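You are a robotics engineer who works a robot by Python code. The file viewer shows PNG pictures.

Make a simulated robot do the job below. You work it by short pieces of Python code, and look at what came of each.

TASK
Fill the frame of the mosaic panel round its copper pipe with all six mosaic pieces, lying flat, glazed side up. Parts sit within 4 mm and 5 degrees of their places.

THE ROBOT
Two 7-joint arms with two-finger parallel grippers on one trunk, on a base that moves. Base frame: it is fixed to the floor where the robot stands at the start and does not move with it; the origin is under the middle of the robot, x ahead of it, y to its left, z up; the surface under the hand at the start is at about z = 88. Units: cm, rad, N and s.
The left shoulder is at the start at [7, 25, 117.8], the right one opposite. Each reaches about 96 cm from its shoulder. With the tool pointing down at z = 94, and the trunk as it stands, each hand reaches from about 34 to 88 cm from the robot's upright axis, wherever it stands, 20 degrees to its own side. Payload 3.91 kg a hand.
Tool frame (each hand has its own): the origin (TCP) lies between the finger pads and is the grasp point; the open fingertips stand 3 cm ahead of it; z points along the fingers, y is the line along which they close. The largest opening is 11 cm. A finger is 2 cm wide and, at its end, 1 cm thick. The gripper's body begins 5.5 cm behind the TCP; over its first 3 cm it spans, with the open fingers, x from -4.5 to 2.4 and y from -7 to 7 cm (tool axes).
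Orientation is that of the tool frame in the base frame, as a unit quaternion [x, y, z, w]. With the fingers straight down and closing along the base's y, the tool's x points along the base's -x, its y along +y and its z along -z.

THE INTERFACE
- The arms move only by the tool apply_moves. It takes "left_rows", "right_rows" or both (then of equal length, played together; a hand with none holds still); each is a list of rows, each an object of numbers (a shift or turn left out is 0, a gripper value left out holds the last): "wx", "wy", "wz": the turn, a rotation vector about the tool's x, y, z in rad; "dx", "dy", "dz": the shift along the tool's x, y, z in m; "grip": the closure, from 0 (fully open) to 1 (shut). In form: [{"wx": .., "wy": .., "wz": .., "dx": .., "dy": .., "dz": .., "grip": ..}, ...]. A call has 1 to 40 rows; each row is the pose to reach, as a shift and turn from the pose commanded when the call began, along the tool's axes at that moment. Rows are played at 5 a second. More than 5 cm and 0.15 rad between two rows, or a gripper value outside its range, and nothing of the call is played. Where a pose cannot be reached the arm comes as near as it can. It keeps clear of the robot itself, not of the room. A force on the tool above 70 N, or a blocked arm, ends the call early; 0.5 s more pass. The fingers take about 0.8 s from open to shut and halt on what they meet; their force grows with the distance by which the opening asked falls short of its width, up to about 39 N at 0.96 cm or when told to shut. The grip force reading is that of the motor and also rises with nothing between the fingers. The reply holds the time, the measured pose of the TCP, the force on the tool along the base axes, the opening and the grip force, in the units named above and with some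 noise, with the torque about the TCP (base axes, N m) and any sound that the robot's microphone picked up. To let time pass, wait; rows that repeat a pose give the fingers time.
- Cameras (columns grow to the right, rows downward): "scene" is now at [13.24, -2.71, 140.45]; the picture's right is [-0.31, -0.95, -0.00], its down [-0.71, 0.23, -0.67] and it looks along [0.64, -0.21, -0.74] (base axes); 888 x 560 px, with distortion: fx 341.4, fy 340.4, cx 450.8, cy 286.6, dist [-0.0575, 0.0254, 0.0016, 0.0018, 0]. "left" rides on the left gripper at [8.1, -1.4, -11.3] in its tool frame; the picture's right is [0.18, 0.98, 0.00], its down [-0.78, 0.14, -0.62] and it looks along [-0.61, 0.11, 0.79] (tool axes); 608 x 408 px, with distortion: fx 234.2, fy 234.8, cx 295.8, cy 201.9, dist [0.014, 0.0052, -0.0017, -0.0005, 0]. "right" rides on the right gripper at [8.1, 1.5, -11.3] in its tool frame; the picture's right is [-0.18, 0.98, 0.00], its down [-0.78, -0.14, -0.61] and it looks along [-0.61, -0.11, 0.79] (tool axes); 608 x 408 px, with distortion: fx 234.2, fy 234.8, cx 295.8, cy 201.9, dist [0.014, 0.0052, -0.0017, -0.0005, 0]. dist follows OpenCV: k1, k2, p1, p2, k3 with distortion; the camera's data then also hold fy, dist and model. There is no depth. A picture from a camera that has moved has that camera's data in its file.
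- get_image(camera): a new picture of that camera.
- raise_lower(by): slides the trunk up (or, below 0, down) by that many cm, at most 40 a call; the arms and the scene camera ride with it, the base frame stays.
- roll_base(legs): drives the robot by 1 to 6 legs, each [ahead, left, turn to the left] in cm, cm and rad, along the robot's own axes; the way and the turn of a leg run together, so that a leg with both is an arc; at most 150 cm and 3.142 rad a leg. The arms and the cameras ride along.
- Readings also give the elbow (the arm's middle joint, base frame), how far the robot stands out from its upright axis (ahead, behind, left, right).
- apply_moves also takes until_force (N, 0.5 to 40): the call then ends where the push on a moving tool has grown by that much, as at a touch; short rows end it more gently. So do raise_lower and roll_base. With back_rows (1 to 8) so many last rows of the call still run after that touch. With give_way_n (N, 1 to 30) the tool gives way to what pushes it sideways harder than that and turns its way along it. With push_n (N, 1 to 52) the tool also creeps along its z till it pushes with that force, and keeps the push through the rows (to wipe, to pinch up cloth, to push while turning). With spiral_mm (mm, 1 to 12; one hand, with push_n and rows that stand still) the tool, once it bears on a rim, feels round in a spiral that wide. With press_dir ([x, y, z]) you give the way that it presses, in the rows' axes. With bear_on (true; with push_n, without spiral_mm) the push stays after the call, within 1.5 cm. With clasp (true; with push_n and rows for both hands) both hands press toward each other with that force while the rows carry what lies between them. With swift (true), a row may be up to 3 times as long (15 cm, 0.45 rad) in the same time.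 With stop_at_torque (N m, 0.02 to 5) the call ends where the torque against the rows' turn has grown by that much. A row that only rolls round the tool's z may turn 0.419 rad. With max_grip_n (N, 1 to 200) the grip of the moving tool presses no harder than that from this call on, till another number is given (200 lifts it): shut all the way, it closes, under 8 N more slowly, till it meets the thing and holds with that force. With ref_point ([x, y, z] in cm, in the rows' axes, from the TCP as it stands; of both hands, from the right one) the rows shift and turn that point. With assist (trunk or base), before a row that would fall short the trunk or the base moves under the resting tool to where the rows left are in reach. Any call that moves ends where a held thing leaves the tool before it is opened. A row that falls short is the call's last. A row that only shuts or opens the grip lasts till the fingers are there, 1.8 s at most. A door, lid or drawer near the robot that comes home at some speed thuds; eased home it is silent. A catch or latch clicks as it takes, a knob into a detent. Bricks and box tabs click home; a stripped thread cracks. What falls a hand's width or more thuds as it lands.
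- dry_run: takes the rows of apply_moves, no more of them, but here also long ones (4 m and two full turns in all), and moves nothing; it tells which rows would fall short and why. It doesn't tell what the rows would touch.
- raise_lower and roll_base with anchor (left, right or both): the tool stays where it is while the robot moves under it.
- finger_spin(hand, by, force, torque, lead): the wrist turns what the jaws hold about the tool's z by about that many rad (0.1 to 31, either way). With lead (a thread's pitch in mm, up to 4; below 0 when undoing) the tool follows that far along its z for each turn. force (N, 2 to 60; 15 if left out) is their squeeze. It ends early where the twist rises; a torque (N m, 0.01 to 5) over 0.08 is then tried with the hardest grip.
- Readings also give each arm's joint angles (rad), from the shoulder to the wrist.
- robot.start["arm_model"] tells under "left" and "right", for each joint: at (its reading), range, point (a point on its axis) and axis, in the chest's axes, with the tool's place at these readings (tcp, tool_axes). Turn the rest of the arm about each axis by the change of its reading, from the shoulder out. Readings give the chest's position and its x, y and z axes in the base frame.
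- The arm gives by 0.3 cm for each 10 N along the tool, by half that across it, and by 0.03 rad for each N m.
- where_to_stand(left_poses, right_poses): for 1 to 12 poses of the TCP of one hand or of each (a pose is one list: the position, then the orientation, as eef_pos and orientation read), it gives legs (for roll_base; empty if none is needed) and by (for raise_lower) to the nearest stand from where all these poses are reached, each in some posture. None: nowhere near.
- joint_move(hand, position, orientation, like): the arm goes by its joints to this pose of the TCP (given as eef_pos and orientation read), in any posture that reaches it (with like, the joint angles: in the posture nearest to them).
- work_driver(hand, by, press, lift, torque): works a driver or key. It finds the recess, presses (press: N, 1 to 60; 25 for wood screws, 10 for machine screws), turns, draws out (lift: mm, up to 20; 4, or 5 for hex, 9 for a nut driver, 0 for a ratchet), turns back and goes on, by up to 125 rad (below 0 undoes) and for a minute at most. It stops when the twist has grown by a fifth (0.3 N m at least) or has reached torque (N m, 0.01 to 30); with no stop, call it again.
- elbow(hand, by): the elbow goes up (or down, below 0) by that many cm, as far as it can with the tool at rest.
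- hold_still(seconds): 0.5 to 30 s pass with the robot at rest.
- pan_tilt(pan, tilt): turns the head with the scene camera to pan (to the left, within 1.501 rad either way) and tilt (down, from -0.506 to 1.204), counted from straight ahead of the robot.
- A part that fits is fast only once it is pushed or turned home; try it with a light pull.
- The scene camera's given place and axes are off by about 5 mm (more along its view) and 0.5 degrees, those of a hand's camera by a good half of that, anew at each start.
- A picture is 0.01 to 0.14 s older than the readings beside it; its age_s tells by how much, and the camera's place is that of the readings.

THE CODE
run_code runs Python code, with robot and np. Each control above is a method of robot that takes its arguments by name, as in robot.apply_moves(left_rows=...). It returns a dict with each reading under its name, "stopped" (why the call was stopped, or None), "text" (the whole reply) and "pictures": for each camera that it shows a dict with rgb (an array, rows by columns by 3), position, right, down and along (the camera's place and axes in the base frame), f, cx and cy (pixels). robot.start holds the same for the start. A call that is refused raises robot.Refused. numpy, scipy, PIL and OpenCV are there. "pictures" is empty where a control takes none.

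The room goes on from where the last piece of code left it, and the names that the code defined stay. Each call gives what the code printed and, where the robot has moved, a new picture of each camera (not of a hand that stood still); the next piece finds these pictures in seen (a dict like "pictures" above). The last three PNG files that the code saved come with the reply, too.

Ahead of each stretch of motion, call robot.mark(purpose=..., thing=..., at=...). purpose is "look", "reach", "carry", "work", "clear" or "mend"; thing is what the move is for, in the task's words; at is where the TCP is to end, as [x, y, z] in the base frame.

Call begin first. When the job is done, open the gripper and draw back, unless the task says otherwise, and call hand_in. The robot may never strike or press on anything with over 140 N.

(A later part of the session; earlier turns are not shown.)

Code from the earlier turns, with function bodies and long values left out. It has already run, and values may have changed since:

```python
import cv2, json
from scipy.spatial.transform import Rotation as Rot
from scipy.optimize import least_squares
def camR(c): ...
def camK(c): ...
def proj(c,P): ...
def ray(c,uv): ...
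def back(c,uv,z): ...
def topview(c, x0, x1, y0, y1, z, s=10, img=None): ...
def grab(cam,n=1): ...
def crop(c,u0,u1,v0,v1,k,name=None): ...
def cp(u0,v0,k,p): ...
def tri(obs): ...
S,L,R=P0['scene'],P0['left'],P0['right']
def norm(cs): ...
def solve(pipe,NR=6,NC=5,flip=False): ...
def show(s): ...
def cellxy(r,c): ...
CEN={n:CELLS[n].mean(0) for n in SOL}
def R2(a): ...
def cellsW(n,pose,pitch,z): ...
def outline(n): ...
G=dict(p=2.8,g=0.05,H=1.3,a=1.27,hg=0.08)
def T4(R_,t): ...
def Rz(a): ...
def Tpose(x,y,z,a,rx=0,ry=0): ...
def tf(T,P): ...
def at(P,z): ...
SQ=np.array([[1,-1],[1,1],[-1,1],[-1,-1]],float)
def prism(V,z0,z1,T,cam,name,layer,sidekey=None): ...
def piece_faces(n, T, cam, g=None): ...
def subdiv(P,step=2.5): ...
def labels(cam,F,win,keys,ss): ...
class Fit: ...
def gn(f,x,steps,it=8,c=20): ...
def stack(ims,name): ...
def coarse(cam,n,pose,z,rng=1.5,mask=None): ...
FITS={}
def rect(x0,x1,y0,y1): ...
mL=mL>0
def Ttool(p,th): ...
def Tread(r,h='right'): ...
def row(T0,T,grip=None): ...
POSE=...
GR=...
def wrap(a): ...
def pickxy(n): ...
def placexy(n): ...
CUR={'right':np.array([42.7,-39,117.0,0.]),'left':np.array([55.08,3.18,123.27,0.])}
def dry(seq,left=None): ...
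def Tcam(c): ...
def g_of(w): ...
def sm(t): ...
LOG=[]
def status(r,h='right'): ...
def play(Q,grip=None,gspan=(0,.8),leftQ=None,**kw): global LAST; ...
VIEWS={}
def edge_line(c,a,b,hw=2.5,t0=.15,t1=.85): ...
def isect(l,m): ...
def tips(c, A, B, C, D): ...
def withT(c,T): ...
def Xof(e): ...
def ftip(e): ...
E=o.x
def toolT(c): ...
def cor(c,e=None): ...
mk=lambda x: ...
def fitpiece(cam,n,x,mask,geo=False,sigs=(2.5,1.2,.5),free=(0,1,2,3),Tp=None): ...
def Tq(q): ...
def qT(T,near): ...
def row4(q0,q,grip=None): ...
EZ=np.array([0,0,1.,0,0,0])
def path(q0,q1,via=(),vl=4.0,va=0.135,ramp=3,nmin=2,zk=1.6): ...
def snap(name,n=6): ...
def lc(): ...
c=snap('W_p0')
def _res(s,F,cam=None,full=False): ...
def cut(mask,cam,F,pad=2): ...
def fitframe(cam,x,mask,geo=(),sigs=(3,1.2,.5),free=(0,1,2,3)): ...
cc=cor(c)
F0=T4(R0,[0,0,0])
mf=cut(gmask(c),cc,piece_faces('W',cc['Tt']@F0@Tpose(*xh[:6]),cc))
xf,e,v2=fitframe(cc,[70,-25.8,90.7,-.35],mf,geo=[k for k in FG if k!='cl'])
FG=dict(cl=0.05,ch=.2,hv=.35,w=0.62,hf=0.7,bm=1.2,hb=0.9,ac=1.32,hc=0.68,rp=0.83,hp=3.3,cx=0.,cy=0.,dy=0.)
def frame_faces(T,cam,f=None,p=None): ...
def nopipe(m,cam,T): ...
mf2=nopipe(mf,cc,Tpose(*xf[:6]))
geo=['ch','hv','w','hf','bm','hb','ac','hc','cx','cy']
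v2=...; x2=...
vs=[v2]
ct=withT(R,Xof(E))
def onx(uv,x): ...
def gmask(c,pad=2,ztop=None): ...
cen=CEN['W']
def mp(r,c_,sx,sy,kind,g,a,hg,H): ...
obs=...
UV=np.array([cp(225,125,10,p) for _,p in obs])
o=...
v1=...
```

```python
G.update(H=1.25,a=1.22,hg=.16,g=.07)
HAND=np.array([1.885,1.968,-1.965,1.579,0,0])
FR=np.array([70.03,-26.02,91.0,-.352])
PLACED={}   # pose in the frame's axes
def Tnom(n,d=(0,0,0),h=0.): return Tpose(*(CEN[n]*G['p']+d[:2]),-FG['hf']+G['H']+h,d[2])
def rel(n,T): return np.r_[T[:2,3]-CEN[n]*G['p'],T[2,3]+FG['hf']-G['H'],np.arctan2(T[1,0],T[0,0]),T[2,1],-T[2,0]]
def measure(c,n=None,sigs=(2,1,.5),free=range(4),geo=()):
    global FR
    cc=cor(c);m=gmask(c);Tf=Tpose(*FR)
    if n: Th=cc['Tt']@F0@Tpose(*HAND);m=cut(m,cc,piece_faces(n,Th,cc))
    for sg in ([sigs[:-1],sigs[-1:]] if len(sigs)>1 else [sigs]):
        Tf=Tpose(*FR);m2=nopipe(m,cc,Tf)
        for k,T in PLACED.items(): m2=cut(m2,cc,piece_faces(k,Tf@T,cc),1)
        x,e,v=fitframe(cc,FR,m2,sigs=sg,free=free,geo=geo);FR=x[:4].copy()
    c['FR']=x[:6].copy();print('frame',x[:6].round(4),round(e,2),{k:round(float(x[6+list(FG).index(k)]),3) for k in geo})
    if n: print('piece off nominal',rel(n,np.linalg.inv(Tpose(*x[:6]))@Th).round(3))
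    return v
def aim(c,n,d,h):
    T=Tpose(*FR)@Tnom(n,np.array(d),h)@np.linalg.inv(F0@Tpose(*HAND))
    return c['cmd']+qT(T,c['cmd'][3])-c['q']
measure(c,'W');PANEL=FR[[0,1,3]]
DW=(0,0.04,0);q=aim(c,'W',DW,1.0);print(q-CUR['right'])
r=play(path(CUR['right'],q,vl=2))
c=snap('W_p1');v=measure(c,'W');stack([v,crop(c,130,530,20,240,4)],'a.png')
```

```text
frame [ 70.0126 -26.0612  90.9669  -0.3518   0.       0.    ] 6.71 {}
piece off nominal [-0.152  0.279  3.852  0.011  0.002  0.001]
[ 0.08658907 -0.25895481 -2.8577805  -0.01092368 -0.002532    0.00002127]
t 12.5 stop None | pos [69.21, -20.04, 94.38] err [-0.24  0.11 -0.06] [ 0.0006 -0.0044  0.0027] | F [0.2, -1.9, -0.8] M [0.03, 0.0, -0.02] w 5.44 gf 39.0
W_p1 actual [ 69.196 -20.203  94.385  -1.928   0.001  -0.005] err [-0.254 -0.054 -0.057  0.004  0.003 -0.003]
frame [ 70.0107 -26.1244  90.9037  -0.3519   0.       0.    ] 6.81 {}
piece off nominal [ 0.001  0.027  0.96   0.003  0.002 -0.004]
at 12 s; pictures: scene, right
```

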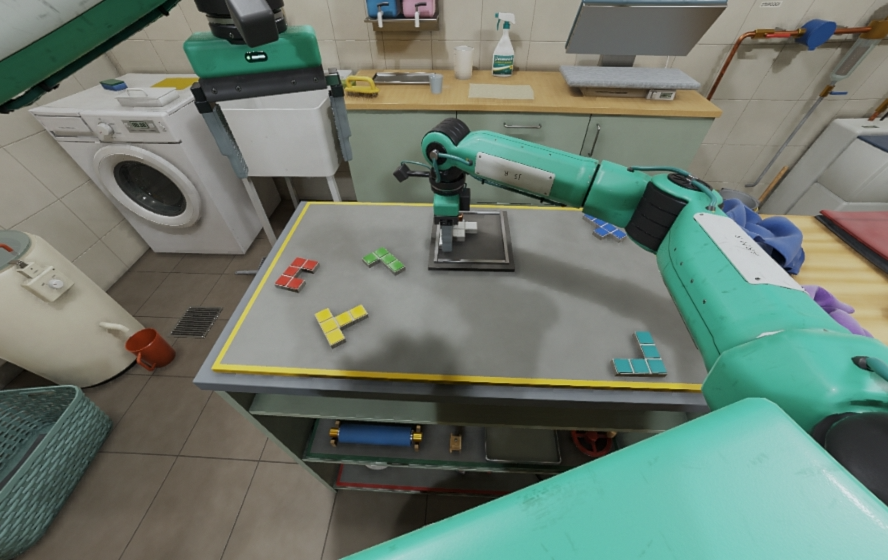

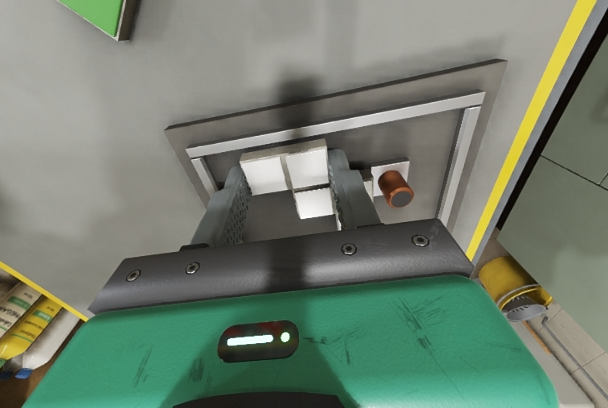

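```python
q=CUR['right']-EZ*1.02
r=play(path(CUR['right'],q,vl=.6,ramp=2),until_force=6)
c=snap('W_p2');v=measure(c,'W');stack([v,crop(c,130,530,20,240,4)],'a1.png')
```

```text
t 13.7 stop None | pos [69.23, -20.03, 93.43] err [-0.22  0.12  0.01] [-0.0056  0.001   0.0027] | F [-0.1, 0.9, 1.7] M [0.07, 0.1, -0.01] w 5.44 gf 38.9
W_p2 actual [ 69.387 -20.224  93.502  -1.928  -0.003  -0.002] err [-0.063 -0.076  0.079  0.004 -0.001 -0.   ]
frame [ 70.0923 -26.1565  90.8762  -0.3524   0.       0.    ] 6.99 {}
piece off nominal [ 0.095  0.065  0.111  0.003 -0.002 -0.003]
at 14 s; pictures: scene, right
```

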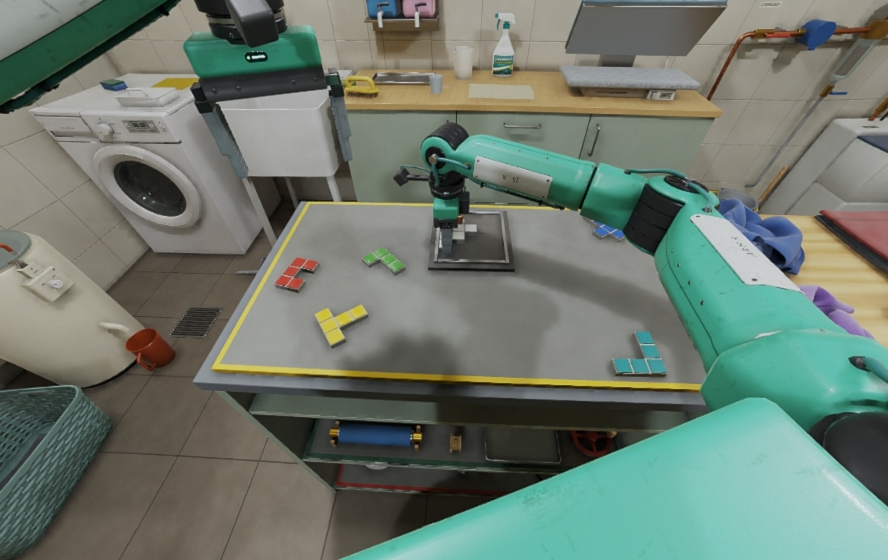

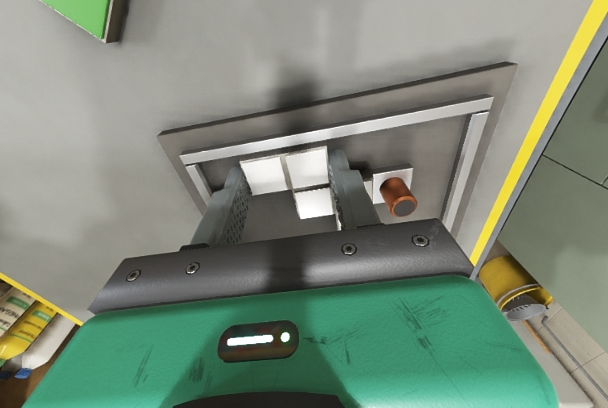

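```python
def dpanel(dx,dy,dz=0,da=0): return np.r_[R2(FR[3])@[dx,dy],dz,da,0,0]
q=CUR['right']+dpanel(-.09,0,0.02)
r=play([q])
c=snap('W_p3');v=measure(c,'W');stack([v,crop(c,130,530,20,240,4)],'a2.png')
```

```text
t 14.1 stop None | pos [69.16, -20.04, 93.55] err [-0.21  0.08  0.11] [-0.0044 -0.0006  0.0011] | F [1.6, -0.6, 1.8] M [0.06, 0.02, -0.01] w 5.44 gf 39.2
W_p3 actual [ 69.332 -20.206  93.498  -1.929  -0.003  -0.002] err [-0.033 -0.088  0.056  0.003 -0.    -0.   ]
frame [ 70.0796 -26.1496  90.8819  -0.3527   0.       0.    ] 6.86 {}
piece off nominal [ 0.049  0.061  0.1    0.003 -0.002 -0.003]
at 14 s; pictures: scene
```

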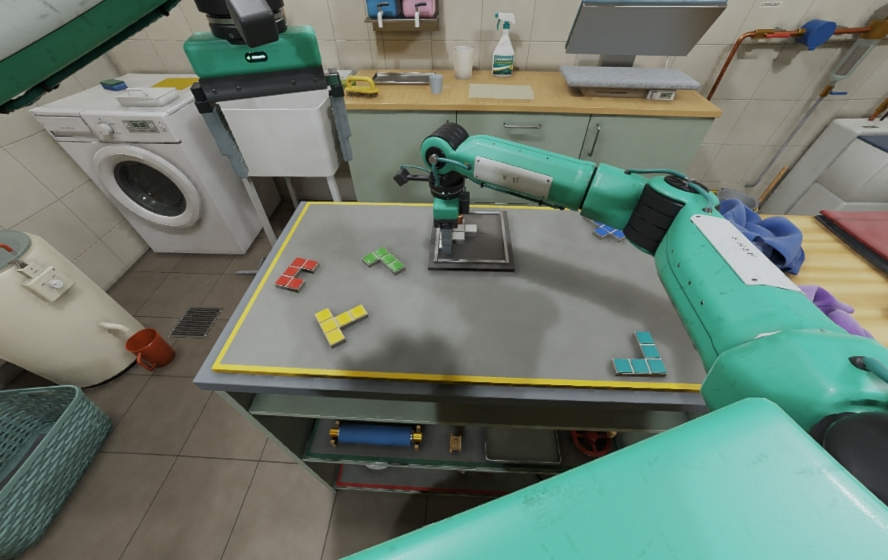

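View /workdir/runs/start0/a2.png

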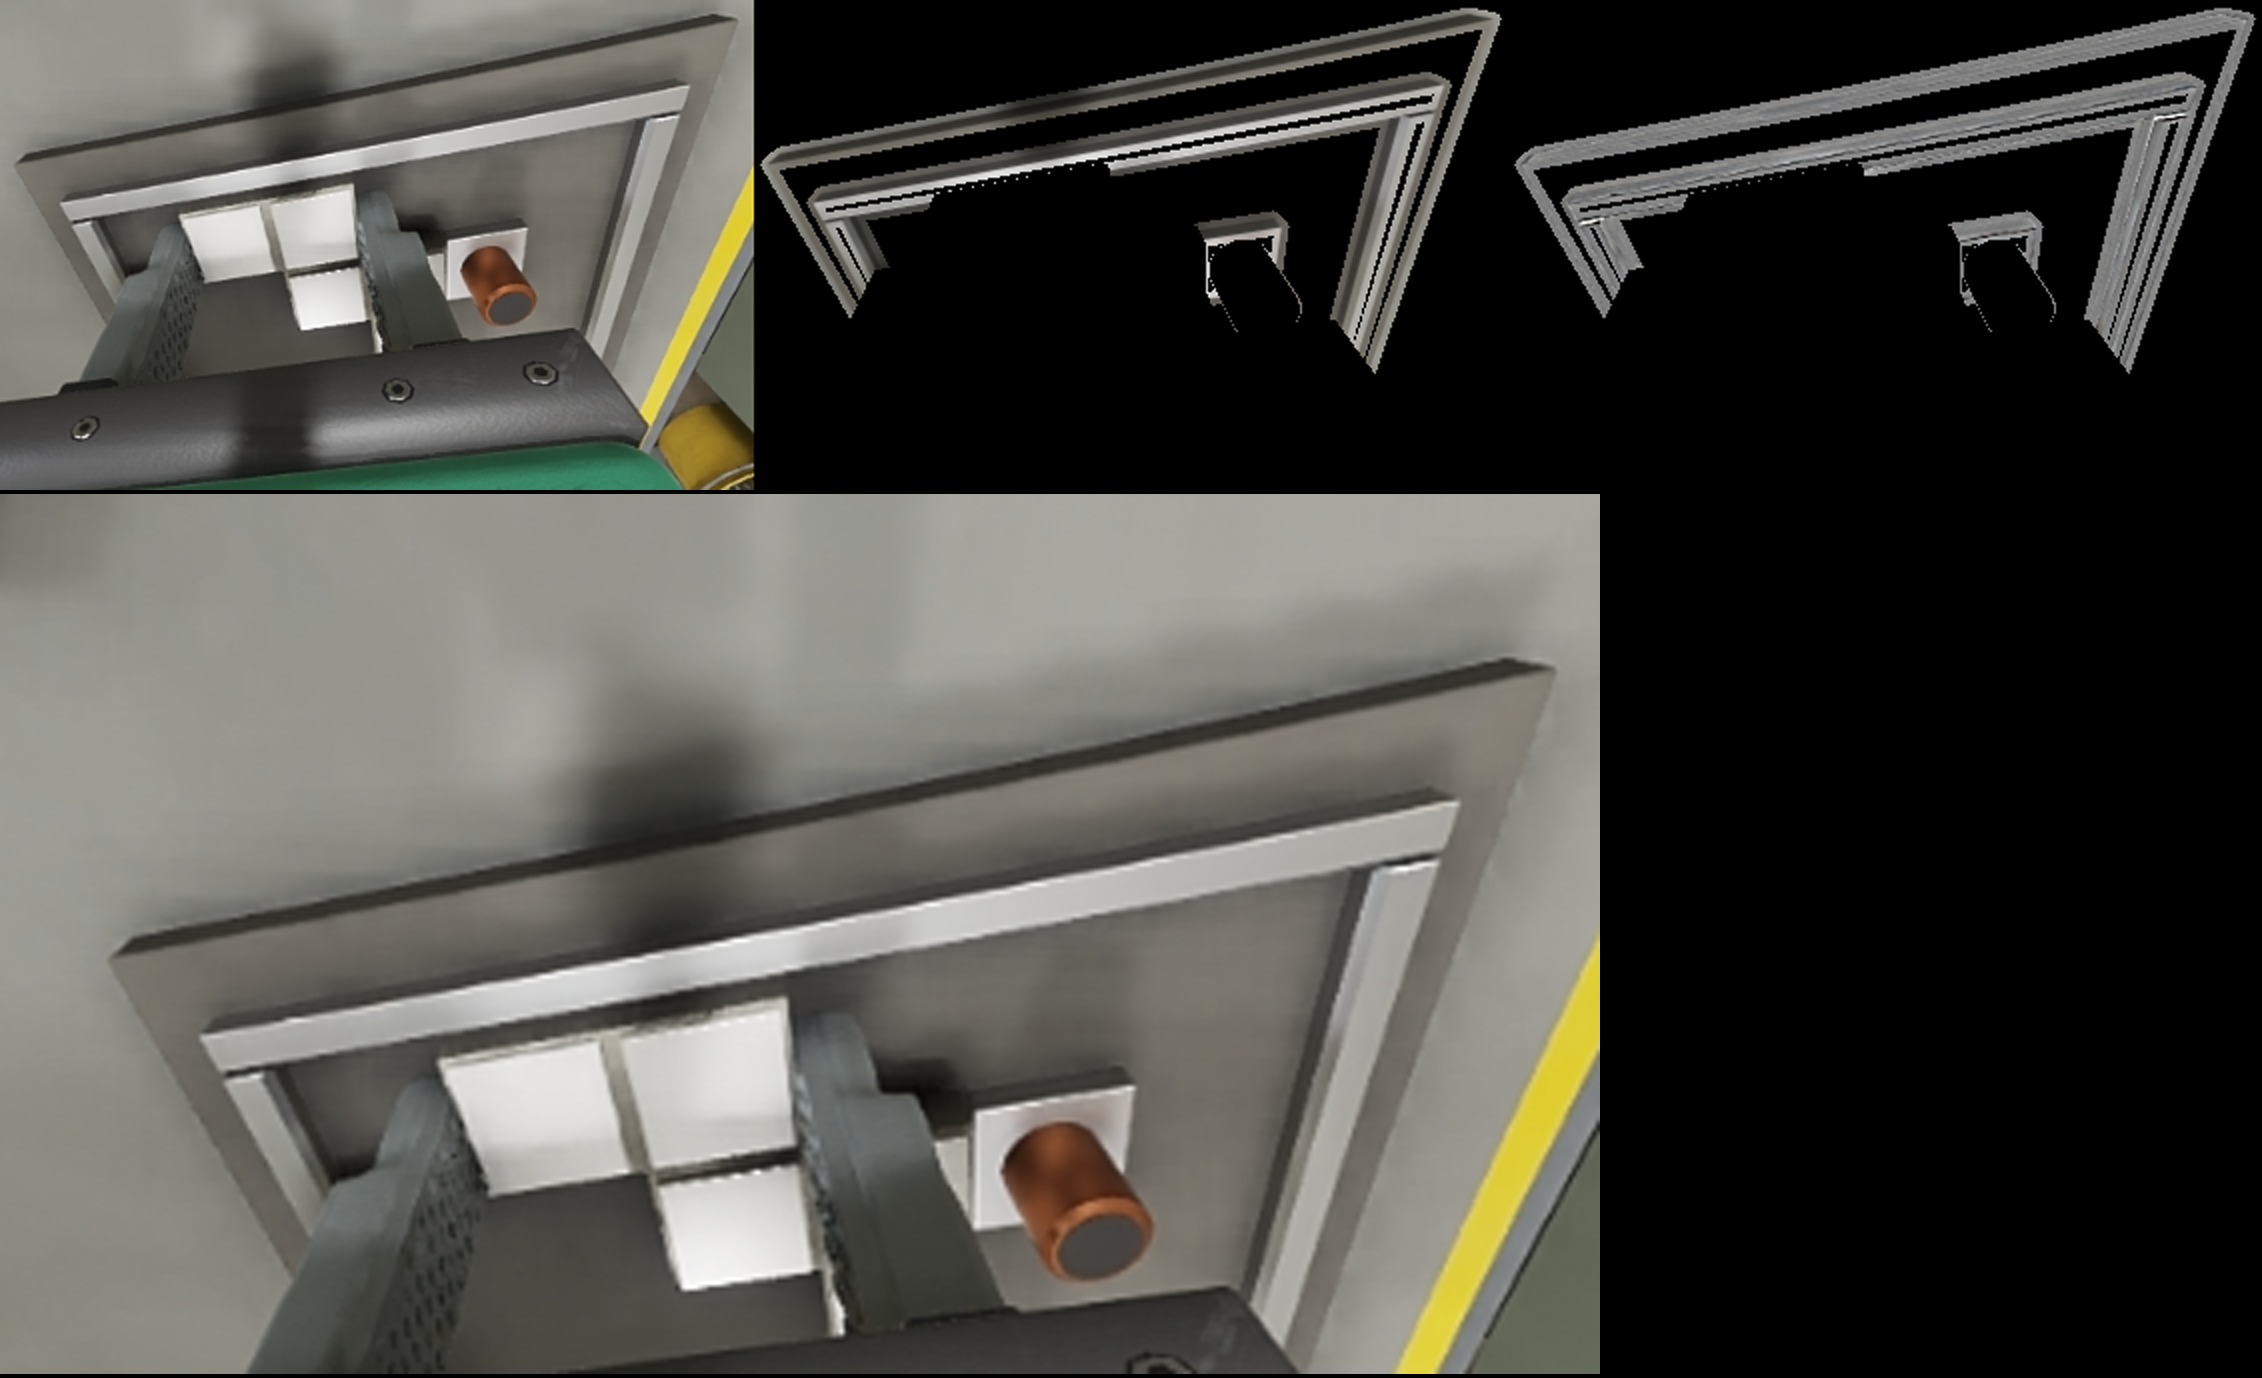

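```python
robot.mark(purpose='clear',thing='white mosaic piece',at=[float(v) for v in (CUR['right']+EZ*5)[:3]])
r=play([CUR['right']],g_of(6.6),gspan=(0,1))
c=snap('W_p4');PLACED['W']=Tnom('W',np.array([.05,.03,.003]))
POSE['V']=np.array([31.3,-42.5,2.805])
a,ta=pickxy('V');tgt=np.array([*a,96.0,ta,0,0]);q0=CUR['right'];print(tgt)
robot.mark(purpose='reach',thing='teal mosaic piece',at=[float(a[0]),float(a[1]),92.8])
v1=q0+EZ*4.5;v2=q0+(tgt-q0)*.3;v2[2]=99
r=play(path(q0,tgt-np.array([-.2,.1,0,0,0,0.002]),[v1,v2]),g_of(4.8),gspan=(.4,.9))
c=snap('V_h');cc=cor(c)
x,e,v1=fitpiece(cc,'V',[31.3,-42.4,90.3,2.805],gmask(c),True);print(x.round(3),e);xV=x
stack([v1,crop(c,180,420,60,260,5)],'a3.png')
```

```text
t 14.7 stop None | pos [69.03, -20.0, 93.5] err [-0.34  0.12  0.06] [-0.0028  0.0005 -0.    ] | F [0.2, 1.8, 1.5] M [0.06, 0.07, -0.02] w 6.62 gf 0.1
W_p4 actual [ 69.19  -20.257  93.317  -1.93   -0.003  -0.001] err [-0.175 -0.139 -0.125  0.002 -0.001  0.001]
[ 30.96270382 -38.3772544   96.          -1.90738898   0.           0.        ]
t 18.3 stop None | pos [31.56, -38.28, 96.12] err [0.4  0.2  0.12] [-0.0012  0.0016  0.004 ] | F [-0.1, 0.3, 0.2] M [0.02, -0.01, 0.01] w 4.9 gf 0.0
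V_h actual [ 31.68  -38.301  96.291  -1.903   0.001   0.002] err [0.518 0.176 0.291 0.005 0.001 0.004]
[ 31.249 -42.22   90.415   2.796   0.      0.      0.077   1.541   1.194   0.221] 11.153660779975844
at 18 s; pictures: scene, right, a3.png
```

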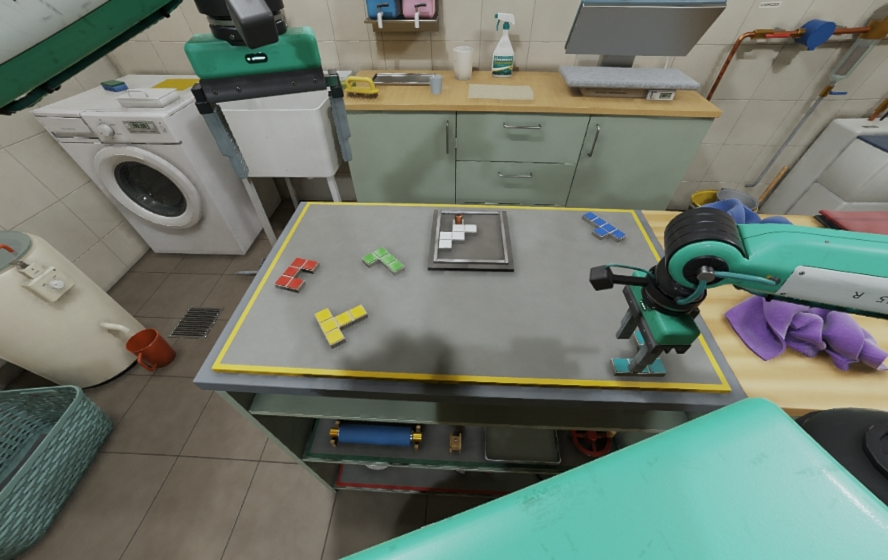

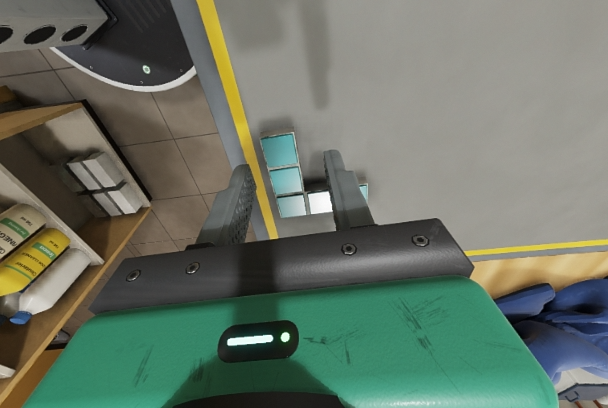

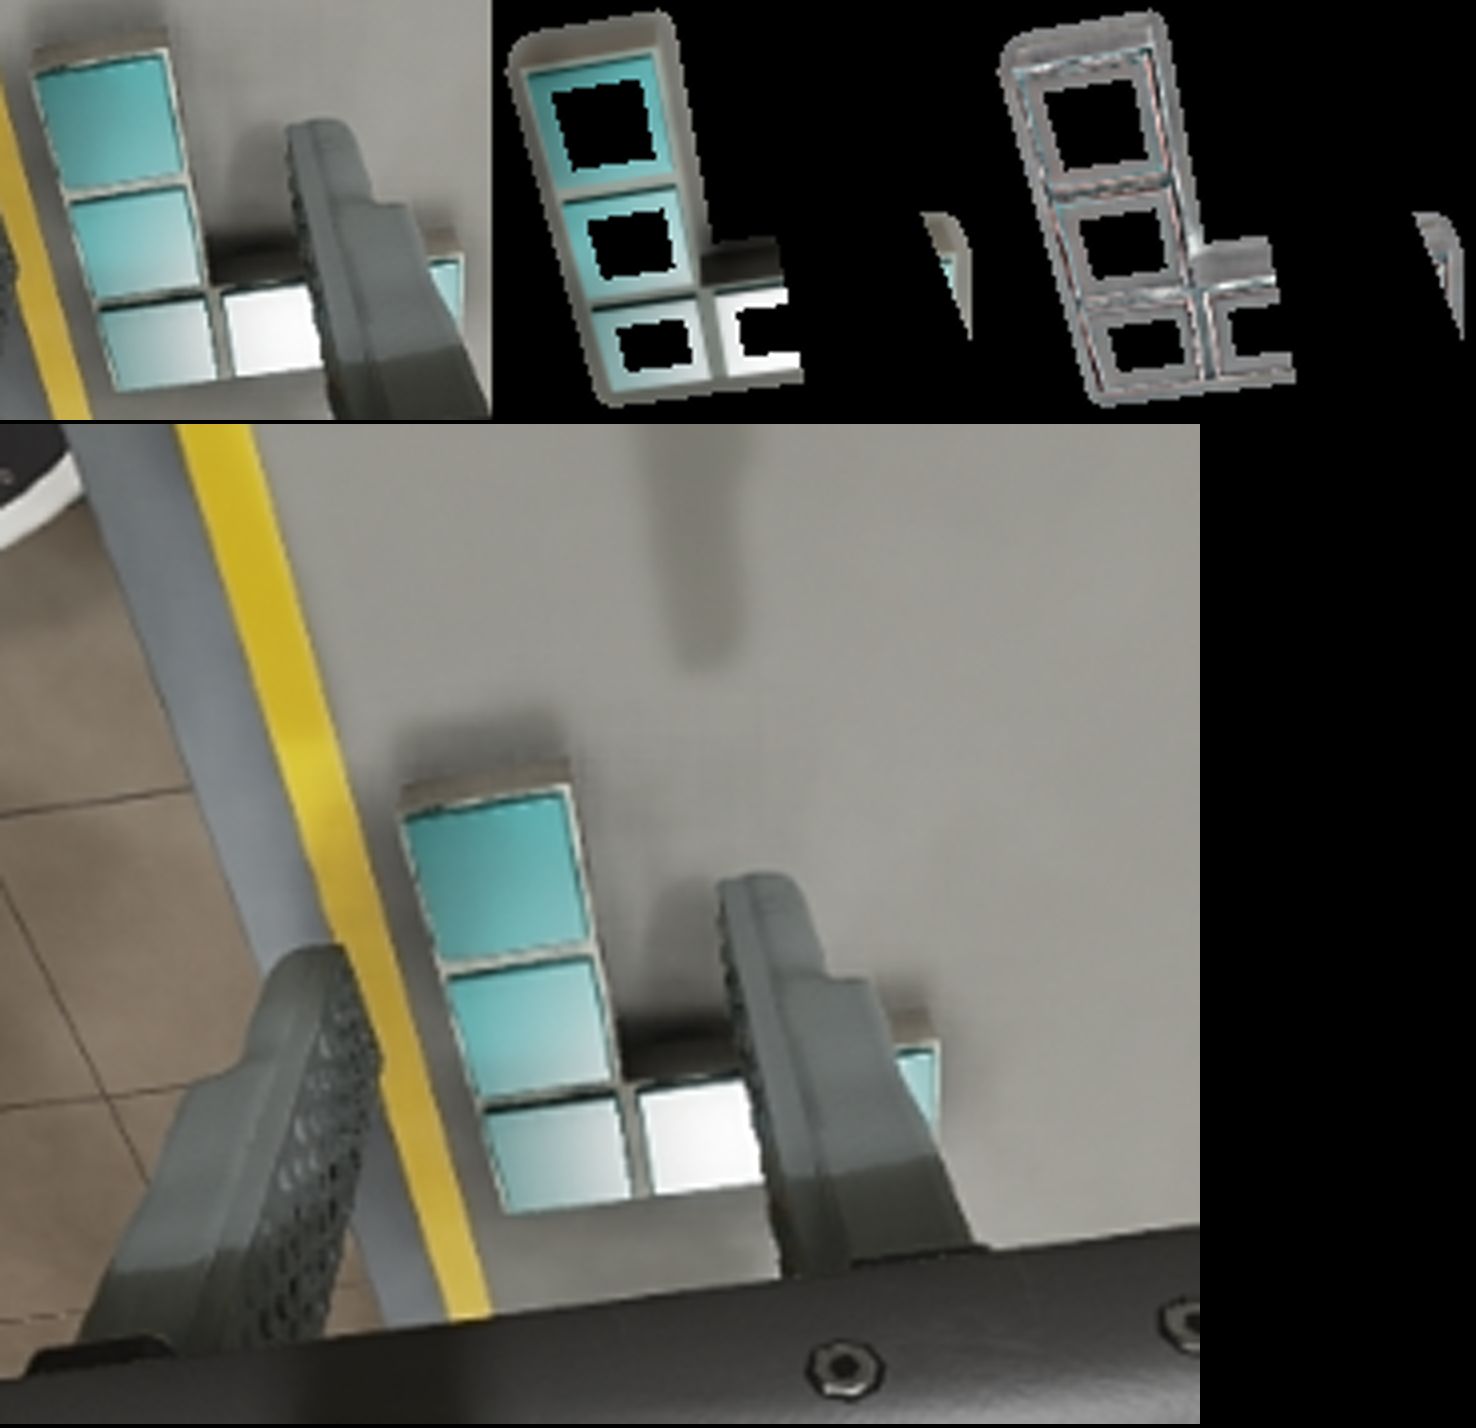

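```python
c4=VIEWS['W_p4'];v=measure(c4);cc4=cor(c4)
x,e,v1=fitpiece(cc4,'W',[*PLACED['W'][:3,3],0],nopipe(gmask(c4,1,2.1),cc4,Tpose(*FR)),False,Tp=Tpose(*FR),sigs=(.7,.5));print(rel('W',Tpose(*x[:6])).round(3),e)
for k in['W_p0','W_p1','W_p2','W_p3','W_p4']:
    v_=VIEWS[k];print(k,'tool in frame',tf(np.linalg.inv(Tpose(*v_['FR'])),toolT(v_)[:3,3]).round(3),'eef',tf(np.linalg.inv(Tpose(70.03,-26.1,90.9,-.352)),v_['T'][:3,3]).round(3),'cam',tf(np.linalg.inv(Tpose(70.03,-26.1,90.9,-.352)),v_['q'][:3]).round(3),'cmd',tf(np.linalg.inv(Tpose(70.03,-26.1,90.9,-.352)),v_['cmd'][:3]).round(3))
for k,v_ in VIEWS.items(): print(k,(toolT(v_)[:3,3]-v_['T'][:3,3]).round(2),Rot.from_matrix(toolT(v_)[:3,:3]@v_['T'][:3,:3].T).as_rotvec().round(4))
stack([crop(VIEWS['W_p3'],215,395,125,240,9),crop(c4,215,395,125,240,9)],'a4.png')
```

```text
frame [ 70.0515 -26.2305  90.7888  -0.3535   0.       0.    ] 6.97 {}
[ 0.034 -0.101 -0.061  0.     0.    -0.   ] 17.063313808488893
W_p0 tool in frame [-2.963  5.514  6.383] eef [-3.096  5.617  6.38 ] cam [-2.994  5.544  6.45 ] cmd [-2.767  5.599  6.4  ]
W_p1 tool in frame [-2.806  5.278  3.481] eef [-2.859  5.406  3.48 ] cam [-2.816  5.248  3.485] cmd [-2.596  5.386  3.542]
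W_p2 tool in frame [-2.709  5.324  2.626] eef [-2.844  5.422  2.53 ] cam [-2.63   5.294  2.602] cmd [-2.596  5.386  2.522]
W_p3 tool in frame [-2.754  5.32   2.616] eef [-2.906  5.388  2.65 ] cam [-2.687  5.292  2.598] cmd [-2.686  5.386  2.542]
W_p4 tool in frame [-2.876  5.306  2.528] eef [-3.042  5.381  2.6  ] cam [-2.803  5.195  2.417] cmd [-2.686  5.386  2.542]
start [-0.07  0.01 -0.06] [-0.0019  0.0017 -0.0002]
W_h [ 0.07 -0.02  0.06] [ 0.0015 -0.002   0.0002]
W_g0 [-0.21  0.03  0.15] [0.0037 0.0015 0.001 ]
W_g1 [-0.19  0.03  0.14] [ 0.0013  0.0017 -0.0008]
W_p0 [ 0.07 -0.1   0.07] [-0.0003  0.0005  0.0007]
W_p1 [-0.01 -0.16  0.  ] [-0.0001 -0.0002  0.001 ]
W_p2 [ 0.16 -0.19  0.07] [ 0.0024 -0.0032  0.0008]
W_p3 [ 0.17 -0.17 -0.05] [ 0.0018 -0.0015  0.002 ]
W_p4 [ 0.16 -0.26 -0.18] [-0.0003 -0.0012  0.0022]
V_h [ 0.12 -0.02  0.17] [0.002  0.0005 0.0006]
at 18 s; pictures: none, as the robot has not moved
```

View /workdir/runs/start0/a4.png

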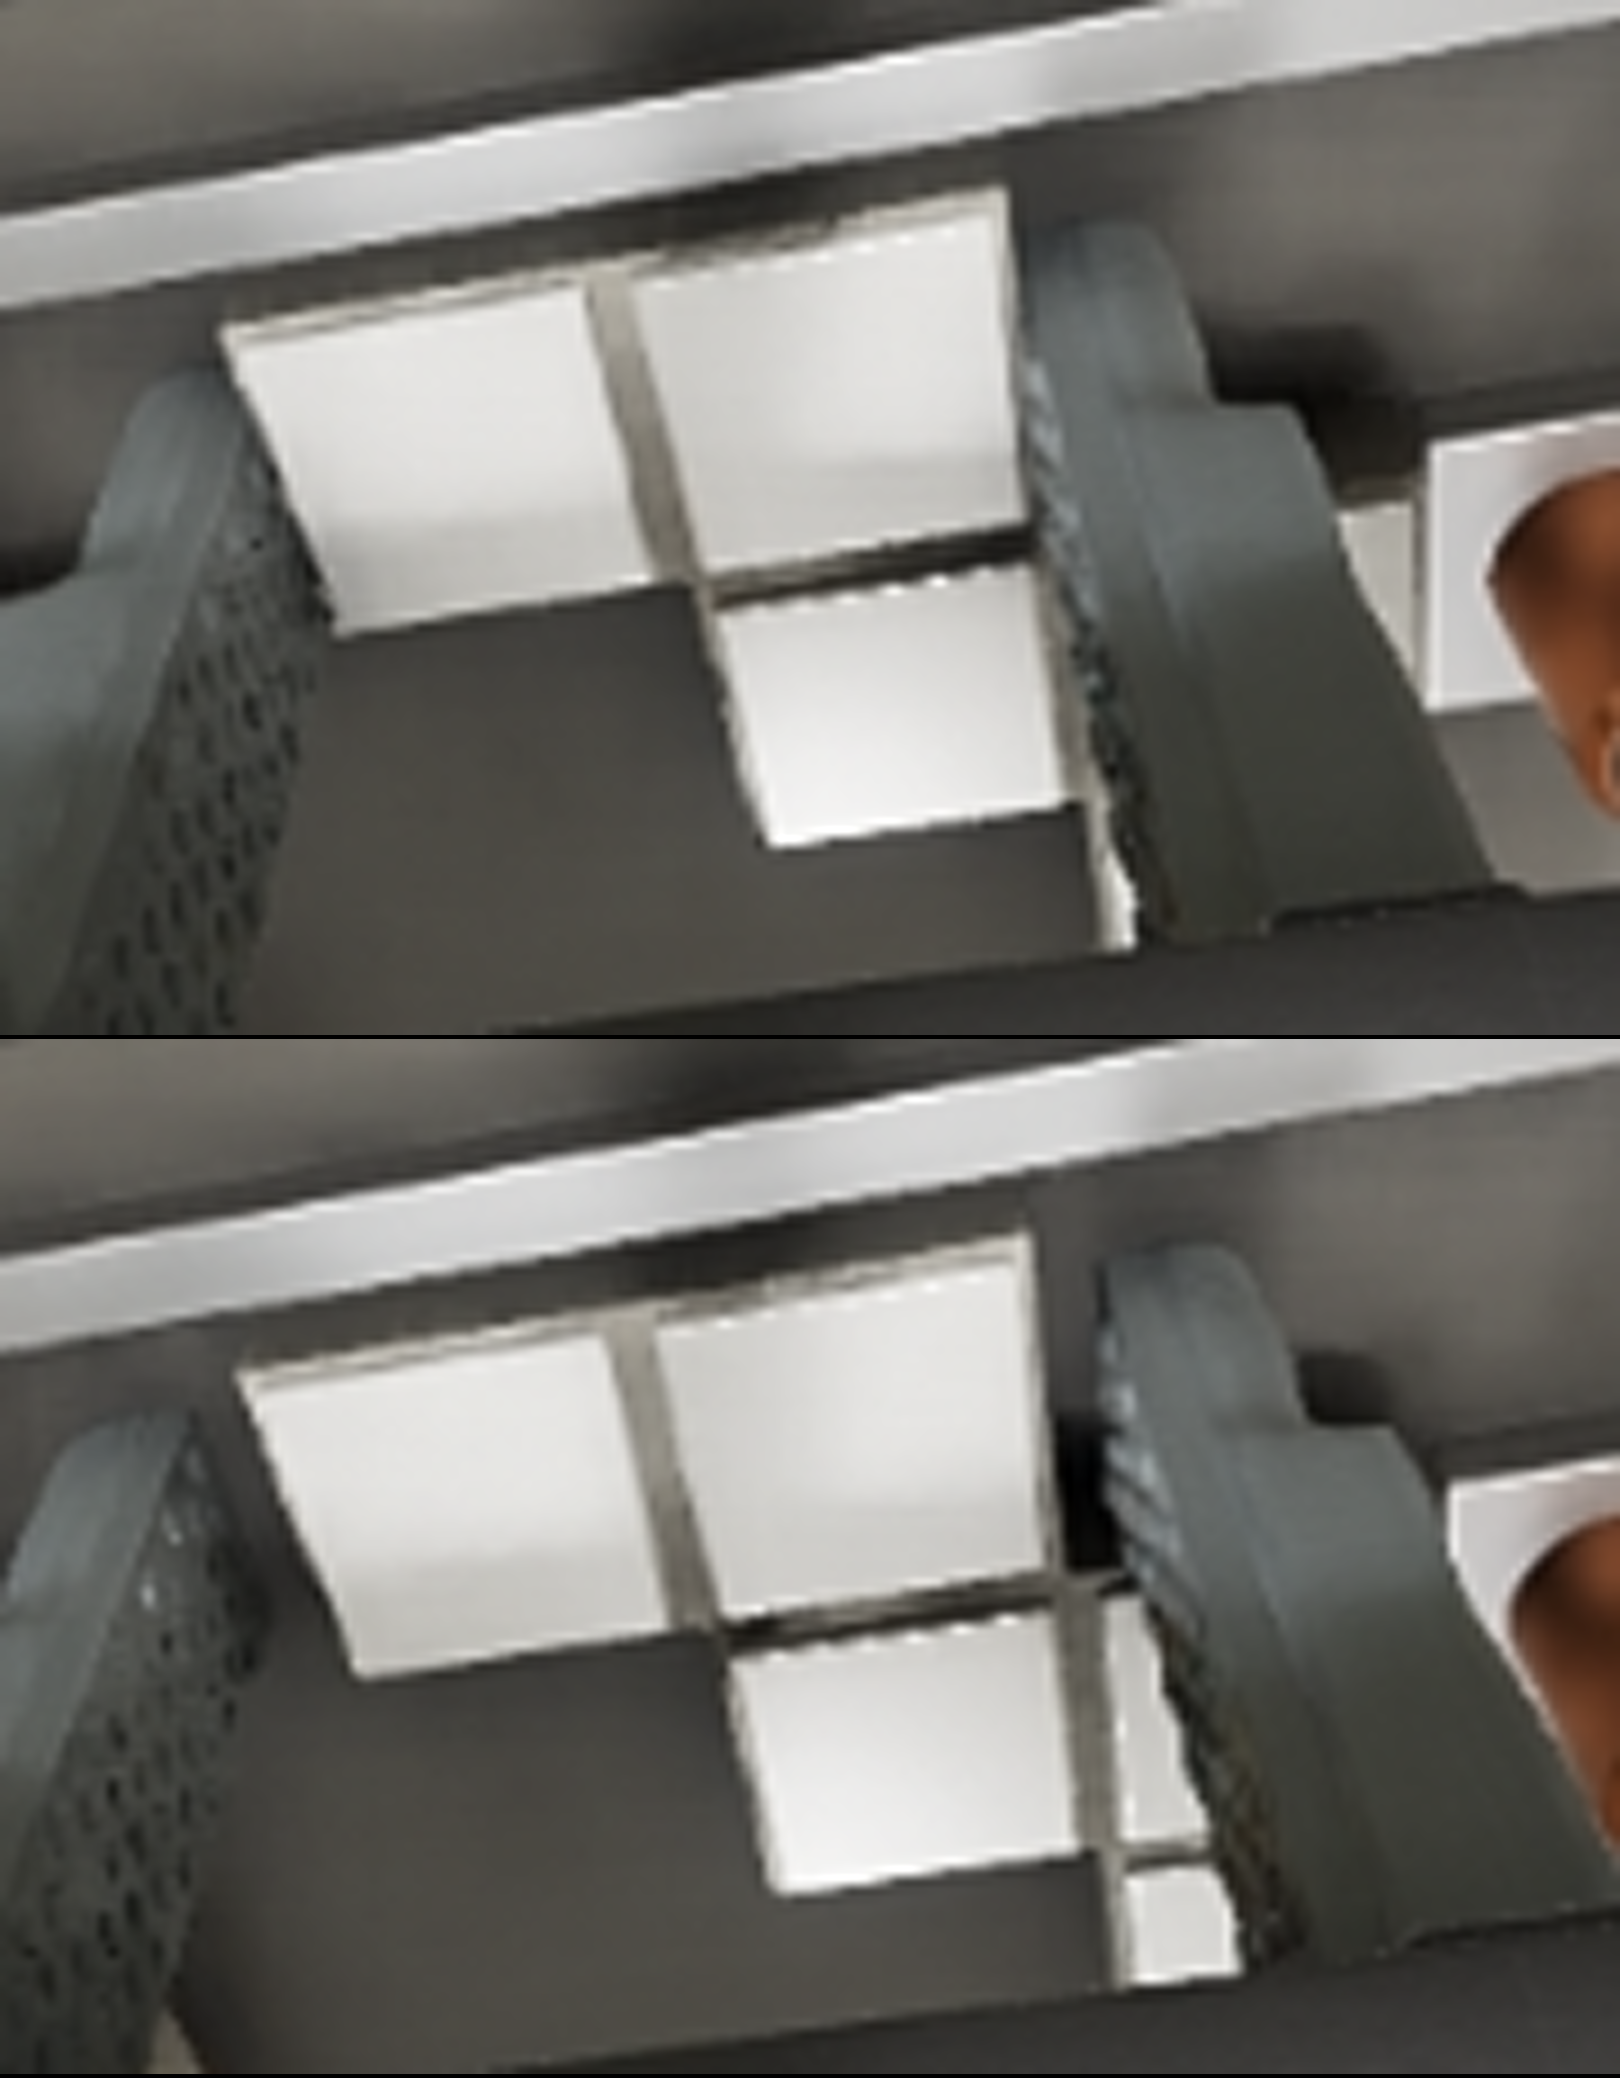

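```python
G.update(H=1.27,a=1.215,hg=.19,g=.07)
x,e,v1=fitpiece(cc,'V',xV[:4],gmask(c),False,sigs=(.7,.5));print(x.round(3),e);xV=x
def godown(c,n,x,depth,**kw):
    POSE[n]=x[[0,1,3]];a,ta=pickxy(n);ta=c['cmd'][3]+wrap(ta-c['cmd'][3]);tgt=np.array([*a,x[2]+3-depth,ta-.007,0,0])
    d=tgt-c['q'];d[4:]*=.5;print('delta',d.round(3));q=c['cmd']+d;v=q.copy();v[2]-=d[2]*.4
    return play(path(CUR['right'],q,[v],vl=2,ramp=2),**kw)
def inhand(c,n,xw,geo=False,free=range(4),sigs=(1.5,.7,.5),h0=None):
    cc=cor(c)
    if h0 is None:
        Ph=np.linalg.inv(cc['Tt']@F0)@Tpose(*xw[:4]);h0=[*Ph[:3,3],np.arctan2(Ph[1,0],Ph[0,0])]
    xh,e,v=fitpiece(cc,n,h0,gmask(c,1,2.3),geo,Tp=cc['Tt']@F0,sigs=sigs,free=free)
    g=tf(Tpose(*xh[:6]),[*((cellxy(*GR[n][0])-CEN[n])*G['p']),0]);print('in hand',xh.round(3),round(e,1),'grasp pt',g.round(3));return xh,v
godown(c,'V',xV,.68)
c=snap('V_g0');xh,v=inhand(c,'V',xV);stack([v],'a5.png')
```

```text
[ 31.225 -42.251  90.367   2.797   0.      0.      0.07    1.27    1.215   0.19 ] 11.502979845071389
delta [-0.761  0.175 -3.604 -0.019 -0.    -0.001]
t 19.1 stop None | pos [31.29, -38.26, 94.97] err [0.89 0.04 2.57] [-0.0006  0.0044  0.0105] | F [-0.2, 0.5, 0.6] M [-0.01, 0.01, 0.03] w 4.9 gf 0.0
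V_g0 actual [ 31.371 -38.359  95.006  -1.915   0.002   0.003] err [ 0.969 -0.057  2.61   0.012  0.002  0.006]
in hand [ 3.728  1.245 -4.684 -1.57   0.     0.     0.07   1.27   1.215  0.19 ] 12.3 grasp pt [-0.05  -0.438 -4.684]
at 19 s; pictures: scene, right, a5.png
```

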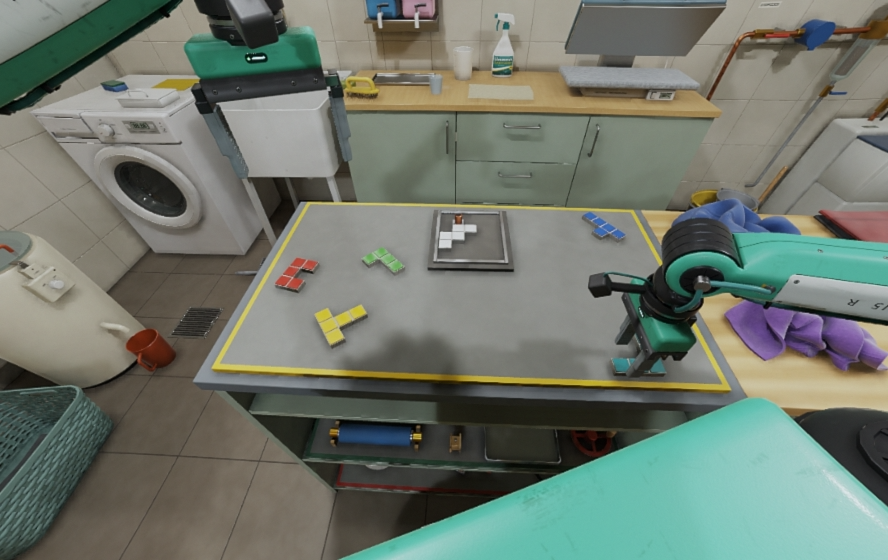

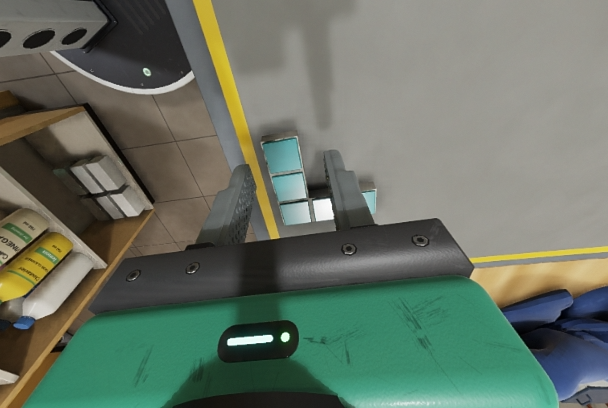

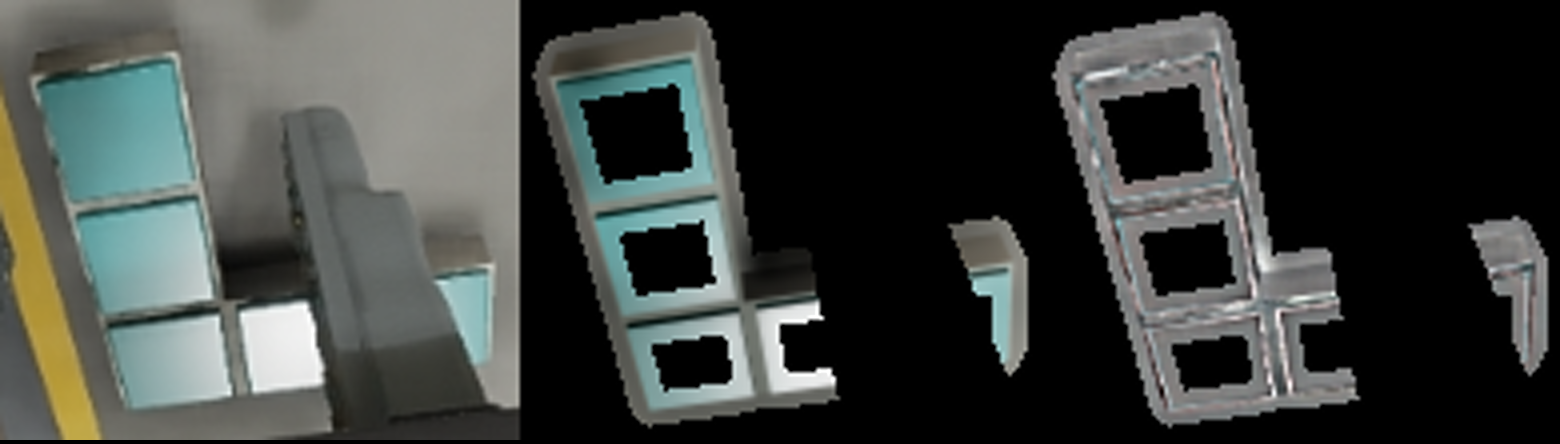

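```python
print(LOG[-2][1]['text']);print('----');print(LAST['text']);print(LAST.keys())
```

```text
t: 18.3
left_eef_pos: [55.13, 3.18, 123.24]
left_orientation: [-0.001, 1.0, 0.001, -0.002]
left_contact_force: [-0.7, 0.1, 0.7]
left_ft_torque: [0.0, 0.01, -0.01]
left_gripper_width: 11.0
left_grasp_force: 0.1
left_joint angles: [1.822, 0.321, -1.258, 1.548, -1.323, 1.958, -1.827]
left_elbow: [44.24, 35.74, 128.01]
right_eef_pos: [31.56, -38.28, 96.12]
right_orientation: [0.814, 0.58, -0.001, 0.0]
right_contact_force: [-0.1, 0.3, 0.2]
right_ft_torque: [0.02, -0.01, 0.01]
right_gripper_width: 4.9
right_grasp_force: 0.0
right_joint angles: [1.203, 1.649, -1.309, 2.517, -1.644, 1.487, -0.365]
right_elbow: [5.98, -64.83, 118.82]
right hand out of reach, approached as far as the arm can: row 16 (row 16: joint 4 at its end (1 is at the shoulder); short by 0.8 cm and 0.0 rad)
right joints allow a turn about the tool's z of: [3.316, -2.618]
trunk travel left (down, up): [-61.3, 32.7]
robot x, y, heading: [0.22, -0.1, -0.004]
stands out: [60.0, 29.0, 43.4, 72.6]
chest position: [0.39, -0.14, 117.72]
chest axes: [[1.0, 0.0, -0.0033], [0.0, 1.0, 0.0014], [0.0033, -0.0014, 1.0]]
head pan, tilt: [-0.314, 0.834]
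----
t: 19.1
left_eef_pos: [55.07, 3.15, 123.27]
left_orientation: [-0.001, 1.0, 0.001, -0.001]
left_contact_force: [0.8, 0.1, -0.1]
left_ft_torque: [0.0, 0.02, -0.01]
left_gripper_width: 11.0
left_grasp_force: 0.2
left_joint angles: [1.824, 0.321, -1.258, 1.548, -1.323, 1.958, -1.827]
left_elbow: [44.24, 35.74, 128.01]
right_eef_pos: [31.29, -38.26, 94.97]
right_orientation: [0.818, 0.575, -0.002, -0.001]
right_contact_force: [-0.2, 0.5, 0.6]
right_ft_torque: [-0.01, 0.01, 0.03]
right_gripper_width: 4.9
right_grasp_force: 0.0
right_joint angles: [1.175, 1.653, -1.333, 2.519, -1.682, 1.454, -0.349]
right_elbow: [5.95, -64.82, 118.74]
right hand out of reach, approached as far as the arm can: row 3 (row 3: joint 4 at its end (1 is at the shoulder); short by 1.3 cm and 0.017 rad)
right joints allow a turn about the tool's z of: [3.316, -2.618]
trunk travel left (down, up): [-61.3, 32.7]
robot x, y, heading: [0.22, -0.1, -0.004]
stands out: [59.9, 29.0, 43.4, 72.6]
chest position: [0.36, -0.15, 117.73]
chest axes: [[1.0, 0.0, -0.003], [0.0, 1.0, 0.0015], [0.003, -0.0015, 1.0]]
head pan, tilt: [-0.314, 0.834]
dict_keys(['stopped', 'text', 't', 'left_eef_pos', 'left_orientation', 'left_contact_force', 'left_ft_torque', 'left_gripper_width', 'left_grasp_force', 'left_joint angles', 'left_elbow', 'right_eef_pos', 'right_orientation', 'right_contact_force', 'right_ft_torque', 'right_gripper_width', 'right_grasp_force', 'right_joint angles', 'right_elbow', 'right hand out of reach, approached as far as the arm can', "right joints allow a turn about the tool's z of", 'trunk travel left (down, up)', 'robot x, y, heading', 'stands out', 'chest position', 'chest axes', 'head pan, tilt', 'pictures'])
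at 19 s; pictures: none, as the robot has not moved
```

```python
def status(r,h='right'):
    T=Tread(r,h)
    print('t',r['t'],'stop',r['stopped'],'| pos',r[h+'_eef_pos'],'err',(qT(T,CUR[h][3])-CUR[h]).round(3),'| F',r[h+'_contact_force'],'M',r[h+'_ft_torque'],'w',r[h+'_gripper_width'],'gf',r[h+'_grasp_force'],'j',r[h+'_joint angles'])
    for l in r['text'].split('\n'):
        if not l.startswith(('t:','left_','right_','trunk travel','robot x','stands out','chest','head pan','right joints allow','left joints allow')):print('  !!',l)
r=LAST=robot.raise_lower(by=5,anchor='right');status(r);print(r['chest position'])
c=snap('V_h2');xh,v=inhand(c,'V',xV)
def resync(c):
    CUR['right']=(c['q']+qT(c['T'],c['q'][3]))/2;c['cmd']=CUR['right'].copy()
resync(c);CUR['left'][2]+=5
x,e,v1=fitpiece(cor(c),'V',xV[:4],gmask(c),False,sigs=(1.2,.7,.5));print(x.round(3),e);xV=x
POSE['V']=x[[0,1,3]];a,ta=pickxy('V');b,tb=placexy('V')
def dryq(Q): return robot.dry_run(right_rows=[row4(CUR['right'],q) for q in Q])['text']
q1=np.array([*a,92.6,ta,0,0]);q2=np.array([*b,98,tb,0,0]);v2=q1+(q2-q1)*.3;v2[2]=99
print(dryq([q1,*path(q1,q2,[q1+EZ*2.5,v2])]))
```

```text
t 20.5 stop None | pos [31.32, -38.28, 94.94] err [ 0.918  0.022  2.544  0.01  -0.     0.008] | F [0.1, -0.4, 0.3] M [0.0, 0.0, 0.04] w 4.9 gf 0.1 j [1.108, 1.62, -1.459, 2.487, -1.84, 1.342, -0.326]
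[0.37, -0.16, 122.7]
V_h2 actual [ 31.399 -38.379  94.973  -1.915   0.002   0.003] err [ 0.997 -0.077  2.577  0.012  0.003  0.006]
in hand [ 3.698  1.203 -4.624 -1.572  0.     0.     0.07   1.27   1.215  0.19 ] 12.4 grasp pt [-0.085 -0.472 -4.624]
[ 31.273 -42.257  90.34    2.799   0.      0.      0.07    1.27    1.215   0.19 ] 12.526983288847905
every row is in reach
at 21 s; pictures: scene, left
```

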